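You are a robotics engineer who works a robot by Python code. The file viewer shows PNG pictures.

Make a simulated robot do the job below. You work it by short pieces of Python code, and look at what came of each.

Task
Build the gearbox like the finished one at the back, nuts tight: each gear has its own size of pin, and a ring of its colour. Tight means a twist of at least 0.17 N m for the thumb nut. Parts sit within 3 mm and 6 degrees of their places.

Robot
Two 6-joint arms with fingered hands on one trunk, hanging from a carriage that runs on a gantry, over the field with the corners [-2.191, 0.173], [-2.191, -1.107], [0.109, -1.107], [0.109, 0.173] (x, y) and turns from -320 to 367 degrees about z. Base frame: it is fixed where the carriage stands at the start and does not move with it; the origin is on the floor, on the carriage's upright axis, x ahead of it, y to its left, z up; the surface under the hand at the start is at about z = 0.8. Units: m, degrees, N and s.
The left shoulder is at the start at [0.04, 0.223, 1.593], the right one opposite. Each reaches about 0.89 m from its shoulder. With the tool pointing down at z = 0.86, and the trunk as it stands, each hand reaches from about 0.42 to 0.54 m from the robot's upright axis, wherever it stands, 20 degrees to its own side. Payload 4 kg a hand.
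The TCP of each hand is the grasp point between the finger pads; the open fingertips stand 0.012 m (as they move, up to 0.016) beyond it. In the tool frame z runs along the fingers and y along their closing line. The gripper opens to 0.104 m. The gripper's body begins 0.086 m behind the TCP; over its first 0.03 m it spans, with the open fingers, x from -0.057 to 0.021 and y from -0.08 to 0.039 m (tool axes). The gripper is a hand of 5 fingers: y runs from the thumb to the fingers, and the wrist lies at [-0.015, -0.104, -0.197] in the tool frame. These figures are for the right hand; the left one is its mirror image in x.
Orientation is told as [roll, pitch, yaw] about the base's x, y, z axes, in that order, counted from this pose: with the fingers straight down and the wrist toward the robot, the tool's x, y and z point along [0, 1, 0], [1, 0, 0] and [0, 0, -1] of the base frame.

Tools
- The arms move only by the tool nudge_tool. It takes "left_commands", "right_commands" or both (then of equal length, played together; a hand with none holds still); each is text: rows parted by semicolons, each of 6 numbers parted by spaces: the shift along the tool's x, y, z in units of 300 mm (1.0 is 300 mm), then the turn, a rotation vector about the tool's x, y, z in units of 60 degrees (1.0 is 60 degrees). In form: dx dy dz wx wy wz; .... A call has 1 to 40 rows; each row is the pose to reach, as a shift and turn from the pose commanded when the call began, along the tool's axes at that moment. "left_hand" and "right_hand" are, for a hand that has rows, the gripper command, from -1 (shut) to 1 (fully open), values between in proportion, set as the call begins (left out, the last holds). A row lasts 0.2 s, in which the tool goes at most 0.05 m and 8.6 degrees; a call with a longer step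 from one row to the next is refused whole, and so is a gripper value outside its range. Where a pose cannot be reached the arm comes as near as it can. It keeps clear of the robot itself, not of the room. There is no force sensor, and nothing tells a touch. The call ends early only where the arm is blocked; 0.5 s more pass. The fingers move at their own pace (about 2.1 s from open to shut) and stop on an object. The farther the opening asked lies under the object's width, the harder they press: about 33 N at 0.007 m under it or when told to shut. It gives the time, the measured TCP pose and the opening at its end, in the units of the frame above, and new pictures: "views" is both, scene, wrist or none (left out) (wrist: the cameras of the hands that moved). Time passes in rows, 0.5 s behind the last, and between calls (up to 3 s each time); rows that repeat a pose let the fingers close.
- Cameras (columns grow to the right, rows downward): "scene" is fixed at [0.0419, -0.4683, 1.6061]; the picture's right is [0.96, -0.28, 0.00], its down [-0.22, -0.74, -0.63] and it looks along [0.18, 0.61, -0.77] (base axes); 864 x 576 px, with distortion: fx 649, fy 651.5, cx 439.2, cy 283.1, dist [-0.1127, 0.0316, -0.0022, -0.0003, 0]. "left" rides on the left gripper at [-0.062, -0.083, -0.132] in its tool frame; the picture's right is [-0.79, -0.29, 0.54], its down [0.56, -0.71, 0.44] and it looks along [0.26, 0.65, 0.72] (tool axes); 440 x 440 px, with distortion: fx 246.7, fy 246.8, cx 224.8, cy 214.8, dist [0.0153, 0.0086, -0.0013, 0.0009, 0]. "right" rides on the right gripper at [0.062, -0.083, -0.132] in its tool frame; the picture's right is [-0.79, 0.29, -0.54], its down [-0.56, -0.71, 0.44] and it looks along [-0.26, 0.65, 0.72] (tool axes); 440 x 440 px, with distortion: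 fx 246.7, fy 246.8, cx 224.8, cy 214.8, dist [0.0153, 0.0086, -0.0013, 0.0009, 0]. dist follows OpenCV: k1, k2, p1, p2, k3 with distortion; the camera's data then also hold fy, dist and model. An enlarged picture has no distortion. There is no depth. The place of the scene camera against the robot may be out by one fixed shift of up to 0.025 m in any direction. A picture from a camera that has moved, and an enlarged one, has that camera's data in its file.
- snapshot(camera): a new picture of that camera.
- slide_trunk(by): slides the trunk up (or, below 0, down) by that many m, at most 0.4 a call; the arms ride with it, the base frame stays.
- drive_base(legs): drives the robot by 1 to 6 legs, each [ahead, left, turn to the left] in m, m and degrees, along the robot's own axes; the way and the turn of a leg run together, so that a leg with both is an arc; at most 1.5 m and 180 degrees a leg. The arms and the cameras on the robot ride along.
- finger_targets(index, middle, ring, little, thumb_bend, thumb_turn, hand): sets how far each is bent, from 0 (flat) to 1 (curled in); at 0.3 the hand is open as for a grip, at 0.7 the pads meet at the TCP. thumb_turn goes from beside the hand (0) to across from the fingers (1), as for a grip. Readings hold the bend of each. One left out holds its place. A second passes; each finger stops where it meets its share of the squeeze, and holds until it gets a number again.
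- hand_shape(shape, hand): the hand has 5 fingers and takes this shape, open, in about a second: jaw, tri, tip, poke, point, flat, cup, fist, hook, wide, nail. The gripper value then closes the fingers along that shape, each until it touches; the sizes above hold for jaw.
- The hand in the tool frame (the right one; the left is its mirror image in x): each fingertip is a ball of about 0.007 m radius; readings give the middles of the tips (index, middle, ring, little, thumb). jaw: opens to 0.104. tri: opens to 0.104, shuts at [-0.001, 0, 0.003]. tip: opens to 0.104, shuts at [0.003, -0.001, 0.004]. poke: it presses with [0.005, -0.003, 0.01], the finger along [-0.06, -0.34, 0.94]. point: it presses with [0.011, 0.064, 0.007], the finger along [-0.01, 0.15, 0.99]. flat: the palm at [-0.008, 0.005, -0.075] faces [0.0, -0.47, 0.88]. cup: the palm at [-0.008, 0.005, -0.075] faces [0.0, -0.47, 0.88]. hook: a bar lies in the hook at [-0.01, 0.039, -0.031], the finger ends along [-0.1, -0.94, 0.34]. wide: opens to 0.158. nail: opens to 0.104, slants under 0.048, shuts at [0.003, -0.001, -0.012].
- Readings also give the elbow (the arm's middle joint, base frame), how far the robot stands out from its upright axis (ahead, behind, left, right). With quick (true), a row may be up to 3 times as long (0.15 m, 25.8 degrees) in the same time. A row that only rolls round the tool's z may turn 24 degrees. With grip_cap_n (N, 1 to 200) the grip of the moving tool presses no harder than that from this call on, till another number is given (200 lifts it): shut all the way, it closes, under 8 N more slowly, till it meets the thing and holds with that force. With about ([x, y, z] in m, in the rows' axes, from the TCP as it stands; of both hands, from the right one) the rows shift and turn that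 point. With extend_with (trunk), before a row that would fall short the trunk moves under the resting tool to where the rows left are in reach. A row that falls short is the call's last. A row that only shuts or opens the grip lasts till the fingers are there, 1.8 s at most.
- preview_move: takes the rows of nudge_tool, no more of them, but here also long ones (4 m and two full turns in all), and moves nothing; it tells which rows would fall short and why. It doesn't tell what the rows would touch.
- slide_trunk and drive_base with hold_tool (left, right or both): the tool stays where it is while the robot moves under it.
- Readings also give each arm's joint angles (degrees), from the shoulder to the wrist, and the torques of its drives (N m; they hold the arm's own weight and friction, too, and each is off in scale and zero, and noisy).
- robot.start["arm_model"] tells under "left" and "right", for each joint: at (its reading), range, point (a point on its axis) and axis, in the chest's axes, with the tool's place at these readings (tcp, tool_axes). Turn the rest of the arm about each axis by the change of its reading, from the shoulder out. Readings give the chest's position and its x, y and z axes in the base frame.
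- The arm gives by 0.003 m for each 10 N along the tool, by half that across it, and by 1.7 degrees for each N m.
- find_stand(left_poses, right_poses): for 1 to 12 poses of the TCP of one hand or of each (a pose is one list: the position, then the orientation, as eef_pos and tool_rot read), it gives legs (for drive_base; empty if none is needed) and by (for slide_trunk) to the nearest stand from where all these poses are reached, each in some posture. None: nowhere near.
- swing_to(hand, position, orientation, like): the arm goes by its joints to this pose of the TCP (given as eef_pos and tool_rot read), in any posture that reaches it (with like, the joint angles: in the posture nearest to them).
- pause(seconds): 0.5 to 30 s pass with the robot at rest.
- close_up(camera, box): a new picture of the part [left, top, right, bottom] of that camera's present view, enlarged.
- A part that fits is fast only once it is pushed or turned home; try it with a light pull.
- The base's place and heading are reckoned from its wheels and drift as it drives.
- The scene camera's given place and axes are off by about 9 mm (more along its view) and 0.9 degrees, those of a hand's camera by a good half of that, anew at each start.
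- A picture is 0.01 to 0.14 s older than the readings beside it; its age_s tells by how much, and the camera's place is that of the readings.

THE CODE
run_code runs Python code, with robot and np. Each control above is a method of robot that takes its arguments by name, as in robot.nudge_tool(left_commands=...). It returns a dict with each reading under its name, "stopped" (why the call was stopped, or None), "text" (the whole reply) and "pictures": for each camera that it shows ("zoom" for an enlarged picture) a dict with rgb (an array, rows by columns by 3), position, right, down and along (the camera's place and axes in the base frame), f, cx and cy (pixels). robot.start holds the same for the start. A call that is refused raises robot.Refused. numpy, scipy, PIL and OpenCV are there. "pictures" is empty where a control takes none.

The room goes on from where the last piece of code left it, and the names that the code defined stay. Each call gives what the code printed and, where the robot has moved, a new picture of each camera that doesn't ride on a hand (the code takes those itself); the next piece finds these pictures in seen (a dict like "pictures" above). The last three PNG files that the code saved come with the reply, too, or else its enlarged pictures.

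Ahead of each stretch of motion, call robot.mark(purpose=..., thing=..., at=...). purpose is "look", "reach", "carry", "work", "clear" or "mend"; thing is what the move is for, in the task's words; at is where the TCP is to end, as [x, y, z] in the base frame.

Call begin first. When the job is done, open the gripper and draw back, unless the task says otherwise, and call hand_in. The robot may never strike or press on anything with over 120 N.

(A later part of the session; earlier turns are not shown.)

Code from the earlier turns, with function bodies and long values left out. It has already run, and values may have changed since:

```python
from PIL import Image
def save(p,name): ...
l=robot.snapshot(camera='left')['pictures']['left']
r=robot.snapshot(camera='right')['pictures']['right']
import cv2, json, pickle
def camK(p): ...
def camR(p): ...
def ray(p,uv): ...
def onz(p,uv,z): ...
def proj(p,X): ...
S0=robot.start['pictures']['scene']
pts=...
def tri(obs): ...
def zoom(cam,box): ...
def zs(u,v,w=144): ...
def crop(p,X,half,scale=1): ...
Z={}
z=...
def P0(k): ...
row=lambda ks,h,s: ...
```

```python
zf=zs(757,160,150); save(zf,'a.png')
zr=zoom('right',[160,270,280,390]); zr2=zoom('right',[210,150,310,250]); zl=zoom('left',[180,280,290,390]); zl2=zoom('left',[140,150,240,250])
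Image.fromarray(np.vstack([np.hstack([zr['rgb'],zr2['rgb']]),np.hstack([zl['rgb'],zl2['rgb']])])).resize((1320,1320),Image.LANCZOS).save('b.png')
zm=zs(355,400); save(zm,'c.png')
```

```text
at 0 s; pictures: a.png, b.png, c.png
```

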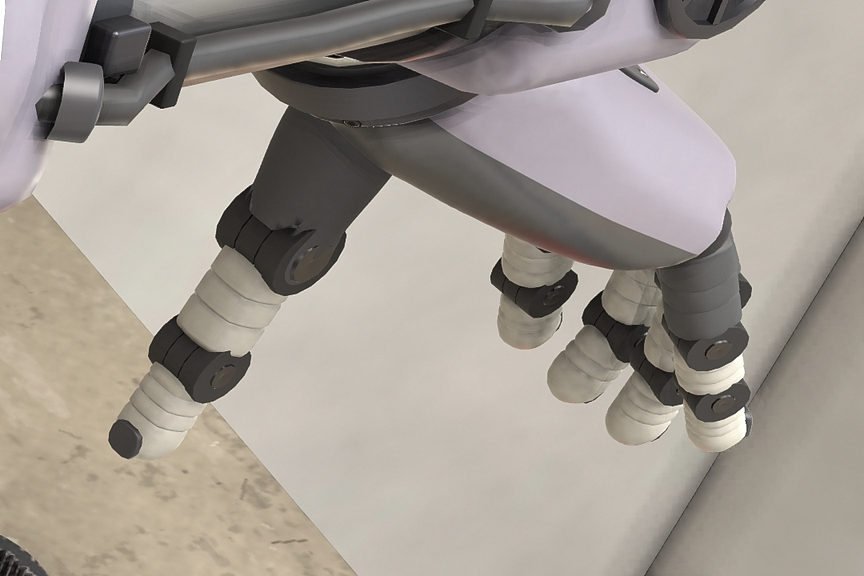

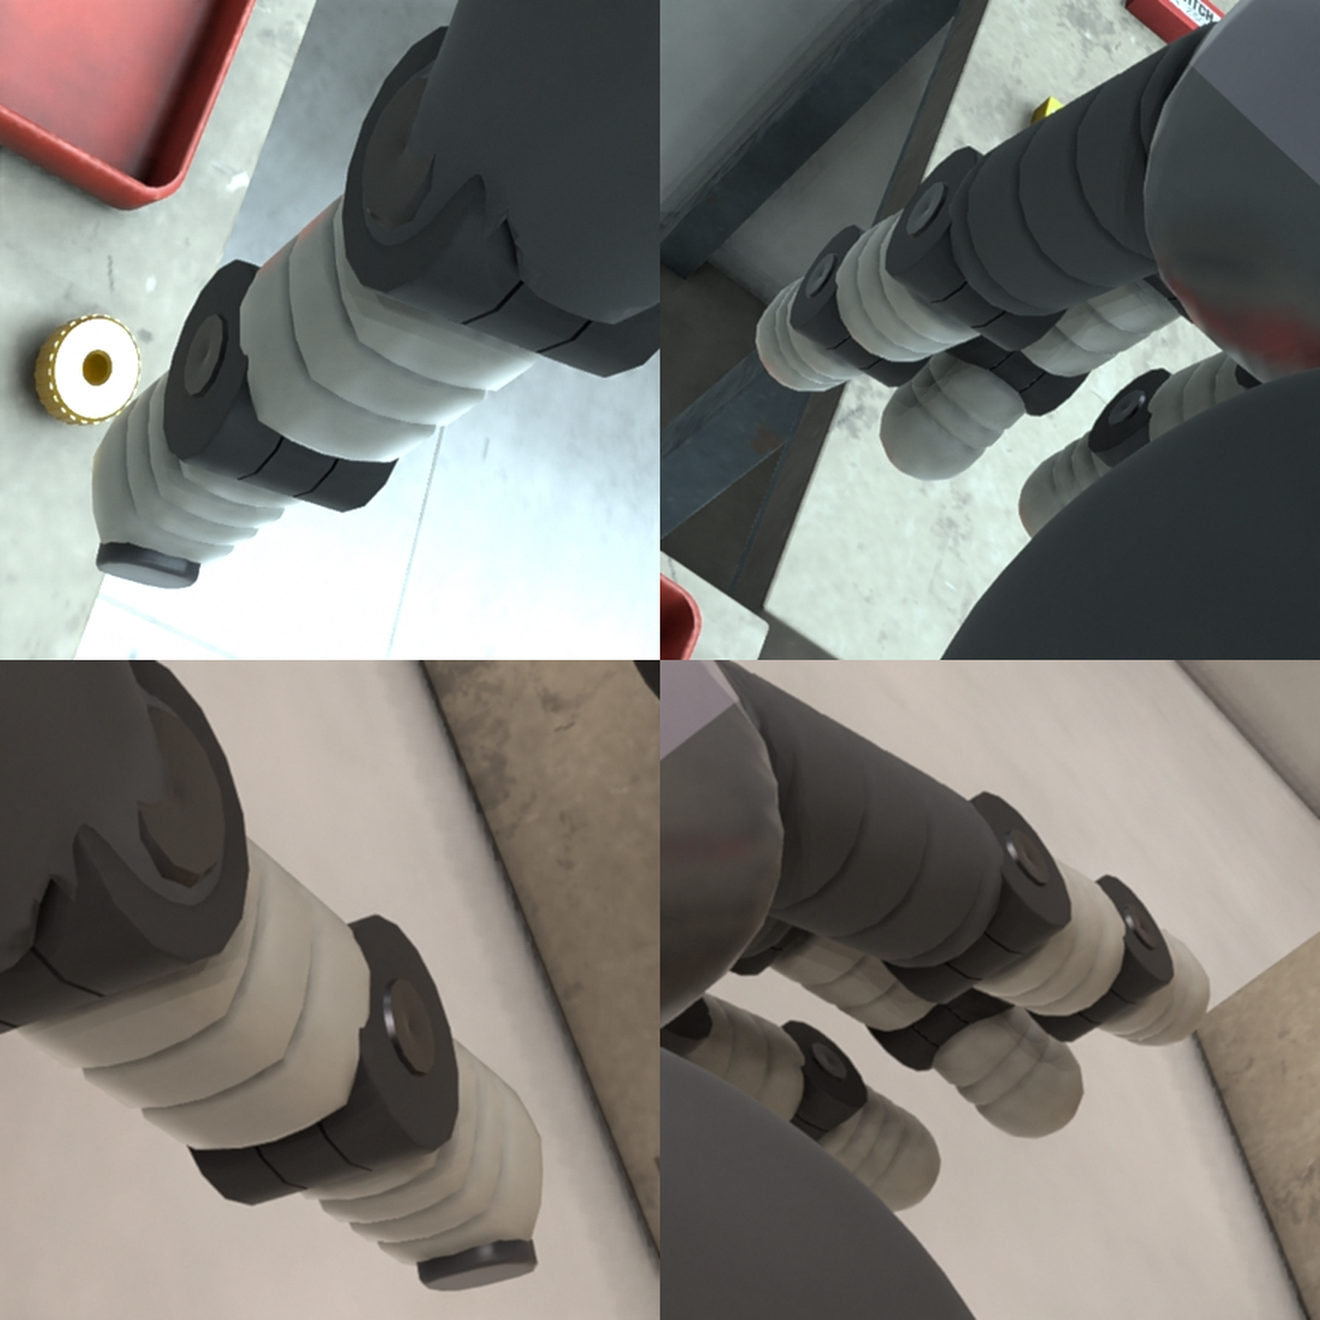

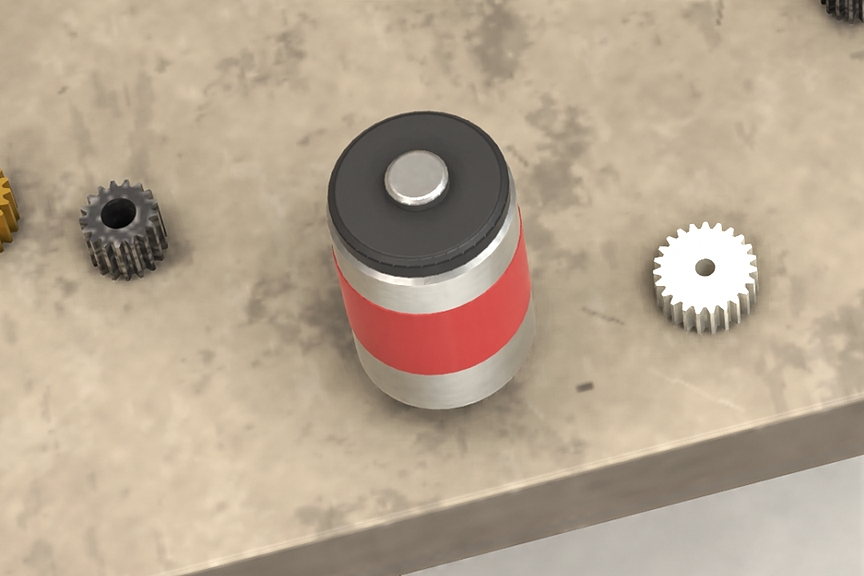

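```python
import time
lib=r'''
import numpy as np, cv2
from scipy.spatial.transform import Rotation as Rot
from scipy.optimize import least_squares
CAL=dict(scene=np.zeros(6),left=np.zeros(6),right=np.zeros(6),zt=0.8,drift={0:np.zeros(3)})
STAND=[0]
def Rz(a): c,s=np.cos(a),np.sin(a); return np.array([[c,-s,0],[s,c,0],[0,0,1.]])
PIV=np.array([0.31,0.14,0.])
def b2w(R,t,stand=None,cal=None):
    cal=cal or CAL; d=cal['drift'][STAND[0] if stand is None else stand]; D=Rz(d[2])
    return D@R, D@(np.asarray(t)-PIV)+PIV+[d[0],d[1],0]
def w2b(R,t,stand=None,cal=None):
    cal=cal or CAL; d=cal['drift'][STAND[0] if stand is None else stand]; D=Rz(d[2])
    return D.T@R, D.T@(np.asarray(t)-PIV-[d[0],d[1],0])+PIV
def pose_of(p,cal=None):
    cal=cal or CAL
    if '_R' not in p: p['_R']=camR(p)
    R=p['_R']; t=np.array(p['position'],float); c=cal[p['cam']]
    t=t+R@c[:3]; R=R@Rot.from_rotvec(c[3:]).as_matrix()
    if p['cam']!='scene': R,t=b2w(R,t,p['stand'],cal)
    if 'own' in p: t=t+R@p['own'][:3]; R=R@Rot.from_rotvec(p['own'][3:]).as_matrix()
    return R,t
def zoom(cam,box):
    p=robot.close_up(camera=cam,box=[int(round(b)) for b in box])['pictures']['zoom']; p['cam']=cam; p['stand']=STAND[0]; return p
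def snap(cam):
    p=robot.snapshot(camera=cam)['pictures'][cam]; p['cam']=cam; p['stand']=STAND[0]; return p
def n2px(p,n):
    x,y=n[...,0],n[...,1]
    if 'dist' in p:
        k1,k2,p1,p2,k3=p['dist']; r2=x*x+y*y; g=1+k1*r2+k2*r2*r2+k3*r2**3
        x,y=x*g+2*p1*x*y+p2*(r2+2*x*x), y*g+p1*(r2+2*y*y)+2*p2*x*y
    return np.stack([p['f']*x+p['cx'],p.get('fy',p['f'])*y+p['cy']],-1)
def px2n(p,uv):
    K,d=camK(p); return cv2.undistortPointsIter(np.array(uv,float).reshape(-1,1,2),K,d,None,None,(3,50,1e-10)).reshape(np.shape(uv))
def X2n(Rt,X):
    Xc=(np.asarray(X,float)-Rt[1])@Rt[0]; return Xc[...,:2]/np.maximum(Xc[...,2:],1e-3)
def n2z(Rt,n,z):
    v=np.concatenate([n,np.ones(n.shape[:-1]+(1,))],-1)@Rt[0].T
    return Rt[1]+v*((z-Rt[1][2])/v[...,2:])
def PJ(p,X,cal=None): return n2px(p,X2n(pose_of(p,cal),X))
def BP(p,uv,z,cal=None): return n2z(pose_of(p,cal),px2n(p,uv),z)
def TRI(obs):
    A=np.zeros((3,3));b=np.zeros(3)
    for p,uv in obs:
        R,t=pose_of(p); v=R@np.r_[px2n(p,uv),1]; v/=np.linalg.norm(v); M=np.eye(3)-np.outer(v,v);A+=M;b+=M@t
    X=np.linalg.solve(A,b); return X,[np.round(PJ(p,X)-uv,1) for p,uv in obs]
def tiles(cam,box,w):
    h=w*2/3 if cam=='scene' else w
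    nx=max(1,int(np.ceil((box[2]-box[0]-w)/(w*.9)))+1); ny=max(1,int(np.ceil((box[3]-box[1]-h)/(h*.9)))+1)
    return [zoom(cam,[u,v,u+w,v+h]) for v in np.linspace(box[1],box[3]-h,ny) for u in np.linspace(box[0],box[2]-w,nx)]
def sample(view,X,Rt=None):
    Rt=Rt or pose_of(view[0]); n=X2n(Rt,X); out=np.zeros(X.shape[:2]+(3,),np.float32); W=np.zeros(X.shape[:2],np.float32)
    for p in view:
        uv=n2px(p,n).astype(np.float32); H_,W_=p['rgb'].shape[:2]
        w=np.clip(np.minimum(np.minimum(uv[...,0],W_-1-uv[...,0]),np.minimum(uv[...,1],H_-1-uv[...,1]))-1,0,20)
        if w.max()<=0: continue
        out+=cv2.remap(p['rgb'],uv[...,0],uv[...,1],cv2.INTER_LINEAR).astype(np.float32)*w[...,None]; W+=w
    return out/np.maximum(W,1e-6)[...,None], W>0
def grid(x0,x1,y0,y1,res,z):
    xs=np.arange(x0,x1,res); ys=np.arange(y1,y0,-res); gx,gy=np.meshgrid(xs,ys)
    return np.stack([gx,gy,np.full_like(gx,z)],-1)
def hp(im,s1=1.0,s2=8):
    g=np.log(im.mean(-1)+20).astype(np.float32); return cv2.GaussianBlur(g,(0,0),s1)-cv2.GaussianBlur(g,(0,0),s2)
def match(vS,vH,box=(-.18,.8,-.06,.52),res=.0005,half=32,srch=30,thr=.6,step=32,maxd=.75):
    G=grid(*box,res,CAL['zt']); RS=pose_of(vS[0]); RH=pose_of(vH[0])
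    a,ma=sample(vS,G); b,mb=sample(vH,G); mb&=np.linalg.norm(G-RH[1],axis=-1)<maxd
    A=np.clip(hp(a),-.08,.08);B=np.clip(hp(b),-.08,.08); out=[]; m=half+srch
    for i in range(m,G.shape[0]-m,step):
        for j in range(m,G.shape[1]-m,step):
            if not(mb[i-half:i+half,j-half:j+half].all() and ma[i-m:i+m,j-m:j+m].all()): continue
            T=B[i-half:i+half,j-half:j+half]
            if (np.abs(T)>=.08).mean()>.08: continue
            c=cv2.matchTemplate(A[i-m:i+m,j-m:j+m],T,cv2.TM_CCOEFF_NORMED); _,mx,_,(u,v)=cv2.minMaxLoc(c)
            if mx<thr or min(u,v)==0 or max(u,v)==2*srch: continue
            w=c[v-1:v+2,u-1:u+2]; g=np.array([w[1,2]-w[1,0],w[2,1]-w[0,1]])/2
            Hs=np.array([[w[1,2]+w[1,0]-2*w[1,1],(w[2,2]+w[0,0]-w[0,2]-w[2,0])/4],[0,w[2,1]+w[0,1]-2*w[1,1]]]); Hs[1,0]=Hs[0,1]
            if np.linalg.eigvalsh(Hs).max()>-.004: continue
            d=-np.linalg.solve(Hs,g)+[u-srch,v-srch]
            X=G[i,j]+[-res/2,res/2,0]; XS=X+[d[0]*res,-d[1]*res,0]
            out.append(np.r_[X2n(RS,XS),X2n(RH,X),mx])
    return np.array(out).reshape(-1,5),a,b
'''
exec(lib); open('lib1.py','w').write(lib)
t0=time.time()
VS=tiles('scene',[160,110,840,490],220); print(len(VS),time.time()-t0)
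VL0=tiles('left',[220,120,440,440],120); VR0=tiles('right',[0,90,230,440],120); print(time.time()-t0)
mL,a,bL=match(VS,VL0,srch=50,thr=.5); mR,a,bR=match(VS,VR0,srch=50,thr=.5); print(len(mL),len(mR),time.time()-t0)
Image.fromarray(a.astype(np.uint8)).save('a.png')
Image.fromarray(np.hstack([bL[:,800:],bR[:,1000:]]).astype(np.uint8)).save('b.png')
for m,V in((mL,VL0),(mR,VR0)):
    XS=n2z(pose_of(VS[0]),m[:,:2],.8); XH=n2z(pose_of(V[0]),m[:,2:4],.8)
    print(np.c_[XS[:,:2],(XH-XS)[:,:2]*1000,m[:,4]][::3])
```

```text
12 11.591689109802246
19.919551610946655
244 122 24.084051609039307
[[ 0.3127  0.4716 -3.9106  7.6935  0.9664]
 [ 0.3599  0.4713 -3.1054  7.9357  0.9745]
 [ 0.4069  0.4708 -2.1217  8.4076  0.9656]
 [ 0.3127  0.4559 -3.906   7.3366  0.9777]
 [ 0.3599  0.4555 -3.1581  7.7111  0.9624]
 [ 0.407   0.4552 -2.202   8.0664  0.9534]
 [ 0.3127  0.4401 -3.9212  7.1304  0.9789]
 [ 0.3598  0.4397 -3.0798  7.5342  0.9741]
 [ 0.4072  0.4396 -2.4654  7.6685  0.9254]
 [ 0.3284  0.4243 -3.6524  6.9731  0.9781]
 [ 0.3757  0.424  -2.9172  7.2014  0.9547]
 [ 0.3128  0.4089 -4.0597  6.3133  0.9717]
 [ 0.3599  0.4086 -3.1565  6.6471  0.9601]
 [ 0.297   0.3932 -4.2213  6.0322  0.9718]
 [ 0.3441  0.3931 -3.3989  6.1965  0.9716]
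 [ 0.3912  0.3925 -2.4169  6.7498  0.9696]
 [ 0.3284  0.3774 -3.6933  5.8485  0.9747]
 [ 0.3756  0.3771 -2.8237  6.1142  0.9713]
 [ 0.3284  0.3617 -3.673   5.5527  0.9769]
 [ 0.3756  0.3613 -2.8228  5.9125  0.9702]
 [ 0.3441  0.346  -3.3792  5.2971  0.9765]
 [ 0.3912  0.3456 -2.4917  5.6318  0.9637]
 [ 0.6584  0.3436  2.379   7.6052  0.9077]
 [ 0.7053  0.3432  3.4282  8.0479  0.8364]
 [ 0.7524  0.343   4.3413  8.2039  0.9502]
 [ 0.3756  0.3301 -2.8817  5.1611  0.9693]
 [ 0.4234  0.3304 -2.626   4.8151  0.7214]
 [ 0.4697  0.3298 -0.9811  5.4352  0.7242]
 [ 0.5168  0.33   -0.039   5.2877  0.6869]
 [ 0.5641  0.3288  0.6185  6.4967  0.9828]
 [ 0.6112  0.3283  1.5839  6.9438  0.9673]
 [ 0.6583  0.3281  2.4102  7.1982  0.9685]
 [ 0.7054  0.3278  3.3999  7.4584  0.9701]
 [ 0.7525  0.3273  4.2942  7.9562  0.9559]
 [ 0.3911  0.3139 -2.333   5.3598  0.5422]
 [ 0.4542  0.3138 -1.4086  5.4711  0.9397]
 [ 0.5013  0.3135 -0.5329  5.7113  0.9587]
 [ 0.5484  0.3131  0.3644  6.1365  0.9672]
 [ 0.5955  0.3127  1.2497  6.5472  0.9506]
 [ 0.6426  0.3125  2.102   6.7512  0.954 ]
 [ 0.6898  0.3122  2.9728  7.041   0.9753]
 [ 0.7367  0.3119  4.0027  7.3869  0.9744]
 [ 0.4698  0.2981 -1.0929  5.1824  0.9555]
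 [ 0.58    0.2973  0.7613  5.9716  0.9538]
 [ 0.6269  0.2969  1.8128  6.3887  0.9554]
 [ 0.674   0.2965  2.7351  6.7371  0.9634]
 [ 0.7211  0.2962  3.6799  7.0312  0.9683]
 [ 0.4544  0.2823 -1.6054  4.9321  0.7721]
 [ 0.5955  0.2815  1.2433  5.7483  0.9636]
 [ 0.6427  0.2812  2.0859  6.0584  0.9797]
 [ 0.6897  0.2807  3.0279  6.5172  0.9827]
 [ 0.7368  0.2804  3.9558  6.893   0.9708]
 [ 0.5955  0.2658  1.2084  5.4898  0.9671]
 [ 0.6427  0.2654  2.0437  5.8787  0.9799]
 [ 0.6897  0.265   3.0845  6.2682  0.9721]
 [ 0.7368  0.2648  3.919   6.4427  0.9735]
 [ 0.6114  0.2499  1.3858  5.3233  0.968 ]
 [ 0.6583  0.25    2.4509  5.2556  0.793 ]
 [ 0.7055  0.2494  3.2787  5.9     0.9598]
 [ 0.7522  0.249   4.5982  6.2053  0.5858]
 [ 0.5956  0.2343  1.1507  4.9612  0.9483]
 [ 0.7368  0.2333  3.9021  5.9292  0.9636]
 [ 0.5642  0.219   0.5491  4.2174  0.732 ]
 [ 0.7368  0.2177  3.9114  5.5416  0.9576]
 [ 0.5015  0.2042 -0.7272  3.0418  0.8601]
 [ 0.5799  0.2031  0.866   4.1235  0.9259]
 [ 0.5172  0.1879 -0.4414  3.3346  0.9684]
 [ 0.5642  0.1876  0.5139  3.6245  0.9754]
 [ 0.7527  0.1862  4.0734  5.0851  0.971 ]
 [ 0.5642  0.1719  0.5434  3.3497  0.9776]
 [ 0.7372  0.1707  3.5302  4.5735  0.7284]
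 [ 0.5642  0.1561  0.5292  3.1355  0.9743]
 [ 0.7371  0.1549  3.6983  4.3306  0.885 ]
 [ 0.5801  0.1404  0.6763  2.8559  0.9672]
 [ 0.7371  0.1393  3.6189  3.9164  0.9559]
 [ 0.6113  0.1242  1.4203  3.0097  0.9723]
 [ 0.7057  0.1239  3.0561  3.3222  0.5063]
 [ 0.6271  0.1085  1.6384  2.7088  0.9596]
 [ 0.6743  0.1083  2.4056  2.9029  0.9477]
 [ 0.6273  0.0929  1.4741  2.3305  0.9313]
 [ 0.6742  0.0927  2.5194  2.5111  0.9449]
 [ 0.6586  0.0773  2.1191  1.997   0.7648]]
[[ 0.7495  0.2843  7.2161  2.9267  0.5819]
 [ 0.7176  0.2529  7.1461  2.3136  0.9464]
 [ 0.7177  0.2371  7.0634  2.195   0.9002]
 [ 0.7172  0.2325 -8.4825 -9.2083  0.5416]
 [ 0.7335  0.2051  7.2356  2.108   0.9716]
 [ 0.7494  0.189   7.3554  2.2104  0.9753]
 [ 0.7337  0.1572  7.088   2.0306  0.7328]
 [ 0.6064  0.1426  6.3768  0.6379  0.9804]
 [ 0.7494  0.1414  7.3761  1.8382  0.9736]
 [ 0.6064  0.1266  6.3909  0.6187  0.9803]
 [ 0.6541  0.1266  6.6514  0.6936  0.9214]
 [ 0.7018  0.1259  6.9964  1.3513  0.9814]
 [ 0.7494  0.1255  7.353   1.7047  0.9718]
 [ 0.5745  0.111   6.2028  0.2127  0.9797]
 [ 0.6223  0.1106  6.4708  0.647   0.9862]
 [ 0.67    0.1103  6.7419  0.9977  0.9689]
 [ 0.7176  0.1099  7.1146  1.3824  0.9776]
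 [ 0.5272  0.0951  5.5038  0.1327  0.6086]
 [ 0.5745  0.0951  6.2101  0.1294  0.9777]
 [ 0.6223  0.0947  6.4473  0.5176  0.9858]
 [ 0.67    0.0944  6.7922  0.8873  0.9633]
 [ 0.7176  0.094   7.1398  1.2571  0.9407]
 [ 0.5272  0.0795  5.5745 -0.2048  0.8653]
 [ 0.5745  0.0792  6.2167  0.0717  0.9805]
 [ 0.6223  0.0788  6.4702  0.4508  0.9783]
 [ 0.6698  0.0786  6.9508  0.6259  0.6008]
 [ 0.5586  0.0636  6.1085 -0.3272  0.9115]
 [ 0.6381  0.0627  6.6143  0.5709  0.9732]
 [ 0.5428  0.0476  5.9778 -0.3804  0.9357]
 [ 0.6381  0.0467  6.6321  0.5013  0.9754]
 [ 0.5429  0.0317  5.8716 -0.4116  0.7594]
 [ 0.7028  0.0328  5.9599 -1.5512  0.7607]
 [ 0.7502  0.0324  6.5461 -1.131   0.7043]
 [ 0.6064  0.0151  6.3413  0.1559  0.7556]
 [ 0.7028  0.0169  5.9319 -1.6852  0.8363]
 [ 0.7504  0.0169  6.3902 -1.6196  0.8083]
 [ 0.5586 -0.0006  6.1767 -0.1618  0.5127]
 [ 0.6222 -0.      6.5044 -0.7108  0.6835]
 [ 0.7184  0.0014  6.3045 -2.1683  0.7199]
 [ 0.5266 -0.016   6.1238 -0.7973  0.9303]
 [ 0.5744 -0.0164  6.3236 -0.3655  0.9443]]
at 0 s; pictures: a.png
```

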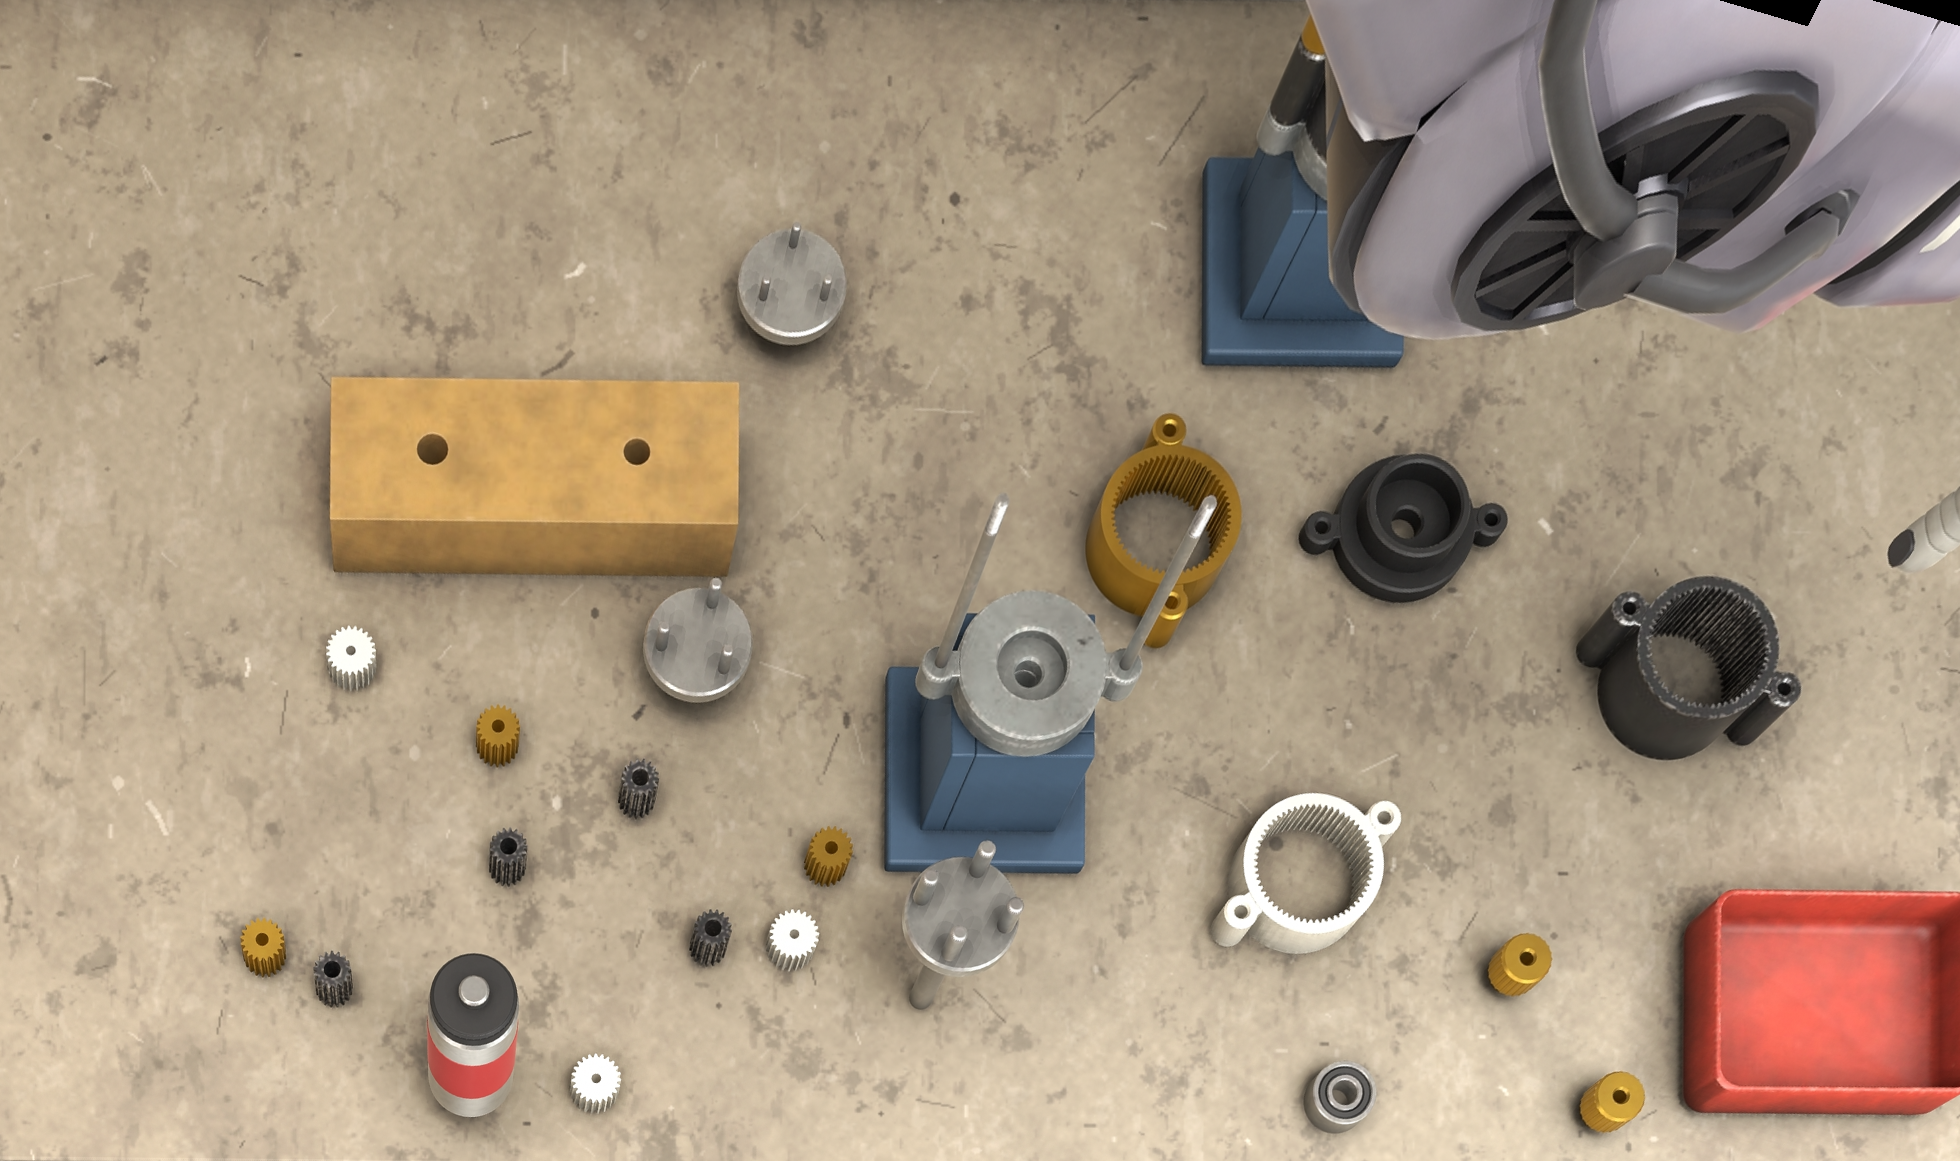

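```python
lib2=r'''
def strip(p): return {k:v for k,v in p.items() if k!='rgb'}
def addview(V,m,name=''):
    if len(m)<8: print('too few',len(m)); return False
    # robust homography filter
    Hm,inl=cv2.findHomography(m[:,2:4].astype(np.float64),m[:,:2].astype(np.float64),cv2.RANSAC,0.0003)
    m=m[inl.ravel()>0]
    if len(m)>80: m=m[np.linspace(0,len(m)-1,80).astype(int)]
    VIEWS.append(dict(p=strip(V[0]),m=m,name=name,own=np.zeros(6))); return True
EXTRA=[]
def bundle(verbose=True,sp=.0004,sr=.0012):
    st=[s for s in CAL['drift'] if s!=0]; nv=len(VIEWS); pS=strip(VS[0]); n0=19+3*len(st)
    def unpack(x):
        c=dict(scene=x[:6],left=x[6:12],right=x[12:18],zt=x[18],drift={0:np.zeros(3)})
        for i,s in enumerate(st): c['drift'][s]=x[19+3*i:22+3*i]
        return c
    x0=np.r_[CAL['scene'],CAL['left'],CAL['right'],CAL['zt'],np.ravel([CAL['drift'][s] for s in st]),np.ravel([v['own'] for v in VIEWS])]
    def vres(c,v,own,RS):
        p=dict(v['p']); p['own']=own
        return (n2z(RS,v['m'][:,:2],c['zt'])-n2z(pose_of(p,c),v['m'][:,2:4],c['zt']))[:,:2].ravel()/.00015
    def f(x):
        c=unpack(x); RS=pose_of(pS,c)
        r=[c['scene']/([.015]*3+[.012]*3),c['left']/([.0035]*3+[.007]*3),c['right']/([.0035]*3+[.007]*3),[(c['zt']-.8)/.01]]
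        for s in st: r.append(c['drift'][s]/[.02,.02,.02])
        for e in EXTRA: r.append(e(c))
        for i,v in enumerate(VIEWS):
            own=x[n0+6*i:n0+6*i+6]; r.append(own/([sp]*3+[sr]*3)); r.append(vres(c,v,own,RS))
        return np.concatenate(r)
    from scipy.sparse import lil_matrix
    r0=f(x0); Sp=lil_matrix((len(r0),len(x0)),dtype=int); Sp[:,:n0]=1
    k=len(r0)-sum(6+2*len(v['m']) for v in VIEWS)
    for i,v in enumerate(VIEWS):
        n=6+2*len(v['m']); Sp[k:k+n,n0+6*i:n0+6*i+6]=1; k+=n
    Sd=Sp.toarray().astype(bool)
    def jac(x):
        r=f(x); J=np.zeros((len(r),len(x))); e=1e-6
        for j in range(n0):
            y=x.copy(); y[j]+=e; J[:,j]=(f(y)-r)/e
        for j in range(6):
            y=x.copy(); y[n0+j::6]+=e; d=(f(y)-r)/e
            for i in range(nv): J[:,n0+6*i+j]=d*Sd[:,n0+6*i+j]
        return J
    s=least_squares(f,x0,jac=jac,x_scale=.001,loss='soft_l1',f_scale=2,max_nfev=30)
    c=unpack(s.x); CAL.update(c); RS=pose_of(pS)
    sd=np.sqrt(np.diag(np.linalg.inv(s.jac.T@s.jac)))
    for i,v in enumerate(VIEWS): v['own']=s.x[n0+6*i:n0+6*i+6]
    if verbose:
        for i,k in enumerate(('scene','left','right')): print(k,np.round(c[k][:3]*1e3,1),np.round(np.degrees(c[k][3:]),2),'sd',np.round(sd[6*i:6*i+3]*1e3,1),np.round(np.degrees(sd[6*i+3:6*i+6]),2))
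        print('zt %.4f sd %.4f'%(c['zt'],sd[18]),'drift',{k:np.round(d*[1e3,1e3,57.3],2) for k,d in c['drift'].items() if k in st[-3:]})
        for v in VIEWS[-6:]: print(' ',v['name'],len(v['m']),'rms mm %.2f'%(np.sqrt(np.mean(vres(c,v,v['own'],RS)**2))*.15),'own',np.round(v['own'][:3]*1e3,2),np.round(np.degrees(v['own'][3:]),2))
'''
exec(lib2); open('lib2.py','w').write(lib2)
VIEWS=[]
addview(VL0,mL,'L0'); addview(VR0,mR,'R0'); bundle()
mL,a,bL=match(VS,VL0,srch=8,thr=.8); mR,a,bR=match(VS,VR0,srch=8,thr=.8)
VIEWS=[]
addview(VL0,mL,'L0'); addview(VR0,mR,'R0'); bundle()
print(pose_of(VS[0]))
```

```text
scene [-2.3  4.8 -6.4] [ 0.33  0.11 -0.27] sd [4.6 4.6 8.7] [0.02 0.16 0.19]
left [ 2.4 -1.7  3.7] [ 0.07 -0.16 -0.06] sd [3.  2.8 3. ] [0.15 0.13 0.19]
right [-1.  -0.8 -4.9] [-0.05  0.02  0.05] sd [2.7 2.6 3.4] [0.16 0.14 0.19]
zt 0.8008 sd 0.0054 drift {}
  L0 80 rms mm 0.09 own [ 0.03 -0.02  0.04] [ 0. -0. -0.]
  R0 80 rms mm 0.08 own [-0.01 -0.01 -0.05] [-0.  0.  0.]
scene [ -2.8   7.6 -11.6] [ 0.34  0.06 -0.27] sd [4.6 4.6 8.8] [0.01 0.16 0.19]
left [ 1.4 -1.   3.3] [ 0.03 -0.11 -0.05] sd [2.9 2.8 2.9] [0.15 0.13 0.19]
right [-0.4 -0.5 -3.9] [-0.07 -0.02  0.04] sd [2.7 2.6 3.2] [0.15 0.14 0.19]
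zt 0.7978 sd 0.0053 drift {}
  L0 80 rms mm 0.04 own [ 0.02 -0.01  0.04] [ 0. -0. -0.]
  R0 80 rms mm 0.04 own [-0.   -0.01 -0.04] [-0. -0.  0.]
(array([[ 0.9597, -0.2141,  0.182 ],
       [-0.281 , -0.7398,  0.6113],
       [ 0.0038, -0.6378, -0.7702]]), array([ 0.0355, -0.4802,  1.6103]))
at 0 s; pictures: none, as the robot has not moved
```

```python
lib3=r'''
from scipy.ndimage import map_coordinates, gaussian_filter
def zat(cam,X,w=None,base=None):
    """enlargement centred on world point X"""
    b=base or (dict(S0,cam='scene',stand=0) if cam=='scene' else snap(cam))
    u,v=PJ(b,X); W,H=(864,576) if cam=='scene' else (440,440)
    w=w or (144 if cam=='scene' else 100); h=w*H/W
    u=np.clip(u,w/2,W-w/2); v=np.clip(v,h/2,H-h/2)
    return zoom(cam,[u-w/2,v-h/2,u+w/2,v+h/2])
def circ(c,r,a0=0,a1=360,n=None,R=None):
    n=n or max(8,int(abs(a1-a0)/5)); a=np.radians(np.linspace(a0,a1,n)); d=np.c_[np.cos(a),np.sin(a),0*a]
    if R is not None: d=d@R.T
    return np.asarray(c,float)+r*d
def show(p,curves=(),X=None,half=None,scale=2,marks=(),gamma=1):
    im=p['rgb']
    if gamma!=1: im=(255*(im/255.)**gamma).astype(np.uint8)
    o=np.zeros(2)
    if X is not None:
        u,v=np.round(PJ(p,X)).astype(int); im=cv2.copyMakeBorder(im,2*half,2*half,2*half,2*half,cv2.BORDER_CONSTANT)[v+half:v+3*half,u+half:u+3*half]; o=np.array([u-half,v-half])
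    im=np.ascontiguousarray(cv2.resize(im,None,fx=scale,fy=scale,interpolation=cv2.INTER_CUBIC))
    cols=[(0,255,0),(255,0,0),(0,120,255),(255,0,255),(0,255,255),(255,255,0)]
    for i,c in enumerate(curves):
        q=(PJ(p,c)-o+.5)*scale-.5
        for w in q: cv2.circle(im,tuple(np.round(w*16).astype(int).clip(-1e6,1e6).astype(int).tolist()),16,cols[i%6],-1,cv2.LINE_AA,4)
    for m in marks:
        w=(PJ(p,m)-o+.5)*scale-.5; cv2.drawMarker(im,tuple(np.round(w).astype(int).tolist()),(255,0,0),cv2.MARKER_CROSS,12,1)
    return im
def out(name,rows):
    if isinstance(rows,np.ndarray): rows=[[rows]]
    rr=[]
    for r in rows:
        h=max(i.shape[0] for i in r); rr.append(np.hstack([np.pad(i,((0,h-i.shape[0]),(0,0),(0,0))) for i in r]))
    w=max(i.shape[1] for i in rr); Image.fromarray(np.vstack([np.pad(i,((0,0),(0,w-i.shape[1]),(0,0))) for i in rr]).astype(np.uint8)).save(name)
def ortho(view,c,half,res=.0001,gamma=1,ticks=True):
    if isinstance(view,dict): view=[view]
    G=grid(c[0]-half,c[0]+half,c[1]-half,c[1]+half,res,c[2]); im,_=sample(view,G); im=np.ascontiguousarray((255*(im/255)**gamma).astype(np.uint8))
    if ticks:
        for a in np.arange(-np.floor(half/.005),half/.005)*.005:
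            for b in np.arange(-np.floor(half/.005),half/.005)*.005:
                cv2.drawMarker(im,(int(round((half+a)/res)),int(round((half-b)/res))),(255,0,0) if abs(a)+abs(b)<1e-6 else (0,255,0),cv2.MARKER_CROSS,7 if abs(a)+abs(b)>1e-6 else 15,1)
    return im
def edgefit(model,x0,srch=(6,3,2),sig=None,verbose=False,fs=.5):
    """model(x)-> list of (pic, curve3D[, polarity]); finds image edges along the curves' normals"""
    x=np.array(x0,float); x0=x.copy()
    for s in srch:
        obs=[]
        for it in model(x):
            p,c=it[:2]; pol=it[2] if len(it)>2 else 0
            if '_g' not in p: p['_g']=gaussian_filter(np.sqrt(p['rgb'].astype(np.float32)+5),(.8,.8,0))
            q=PJ(p,c); t=np.gradient(q,axis=0); nn=np.c_[-t[:,1],t[:,0]]; nn/=np.linalg.norm(nn,axis=1,keepdims=True)+1e-9
            ds=np.arange(-s-1,s+1.01,.25); P=q[:,None]+nn[:,None]*ds[None,:,None]
            I=np.stack([map_coordinates(p['_g'][...,k],[P[...,1],P[...,0]],order=1,mode='nearest') for k in range(3)],-1)
            D=I[:,4:]-I[:,:-4]; dd=ds[2:-2]
            g=np.linalg.norm(D,axis=-1) if pol==0 else np.maximum(pol*D.sum(-1)/1.732,0)
            g=g*np.exp(-.5*(dd/(1.5*s))**2); k=g.argmax(1); gm=g.max(1)
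            e=np.array([(g[i,max(0,j-3):j+4]**3*dd[max(0,j-3):j+4]).sum()/((g[i,max(0,j-3):j+4]**3).sum()+1e-12) for i,j in enumerate(k)])
            w=np.clip(gm/.5,0,1)*(k>0)*(k<len(dd)-1); obs.append((q+nn*e[:,None],nn,w))
        def f(y):
            r=[((PJ(it[0],it[1])-o[0])*o[1]).sum(1)*o[2] for it,o in zip(model(y),obs)]
            if sig is not None: r.append((y-x0)/sig)
            return np.concatenate(r)
        S=least_squares(f,x,loss='cauchy',f_scale=fs,x_scale=.001); x=S.x
    if verbose: print('median res px %.2f'%np.median(np.abs(S.fun)))
    return x
'''
exec(lib3); open('lib3.py','w').write(lib3)
for k in Z: Z[k]['cam']='scene'; Z[k]['stand']=0
S0c=dict(S0,cam='scene',stand=0); zt=CAL['zt']
def G0(k,h): return BP(S0c,pts[k][0],zt+h)
out('a.png',[[ortho(Z[k],G0(k,h),.025,.0001,.7) for k,h in (('k1',.017),('g1',.013),('w1',.01))],[ortho(Z[k],G0(k,h),.025,.0001,.7) for k,h in (('bearing',.008),('n1',.014),('motor',.07))]])
out('b.png',[[ortho(Z[k],G0(k,h),.05,.0002,.7) for k,h in (('cS',.016),('cM',.02),('cO',.05))],[ortho(Z[k],G0(k,h),.05,.0002,.7) for k,h in (('ringK',.026),('ringG',.02),('ringW',.016))],[ortho(Z[k],G0(k,h),.05,.0002,.7) for k,h in (('cover',.006),('housing',.06))]])
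```

```text
at 0 s; pictures: a.png, b.png
```

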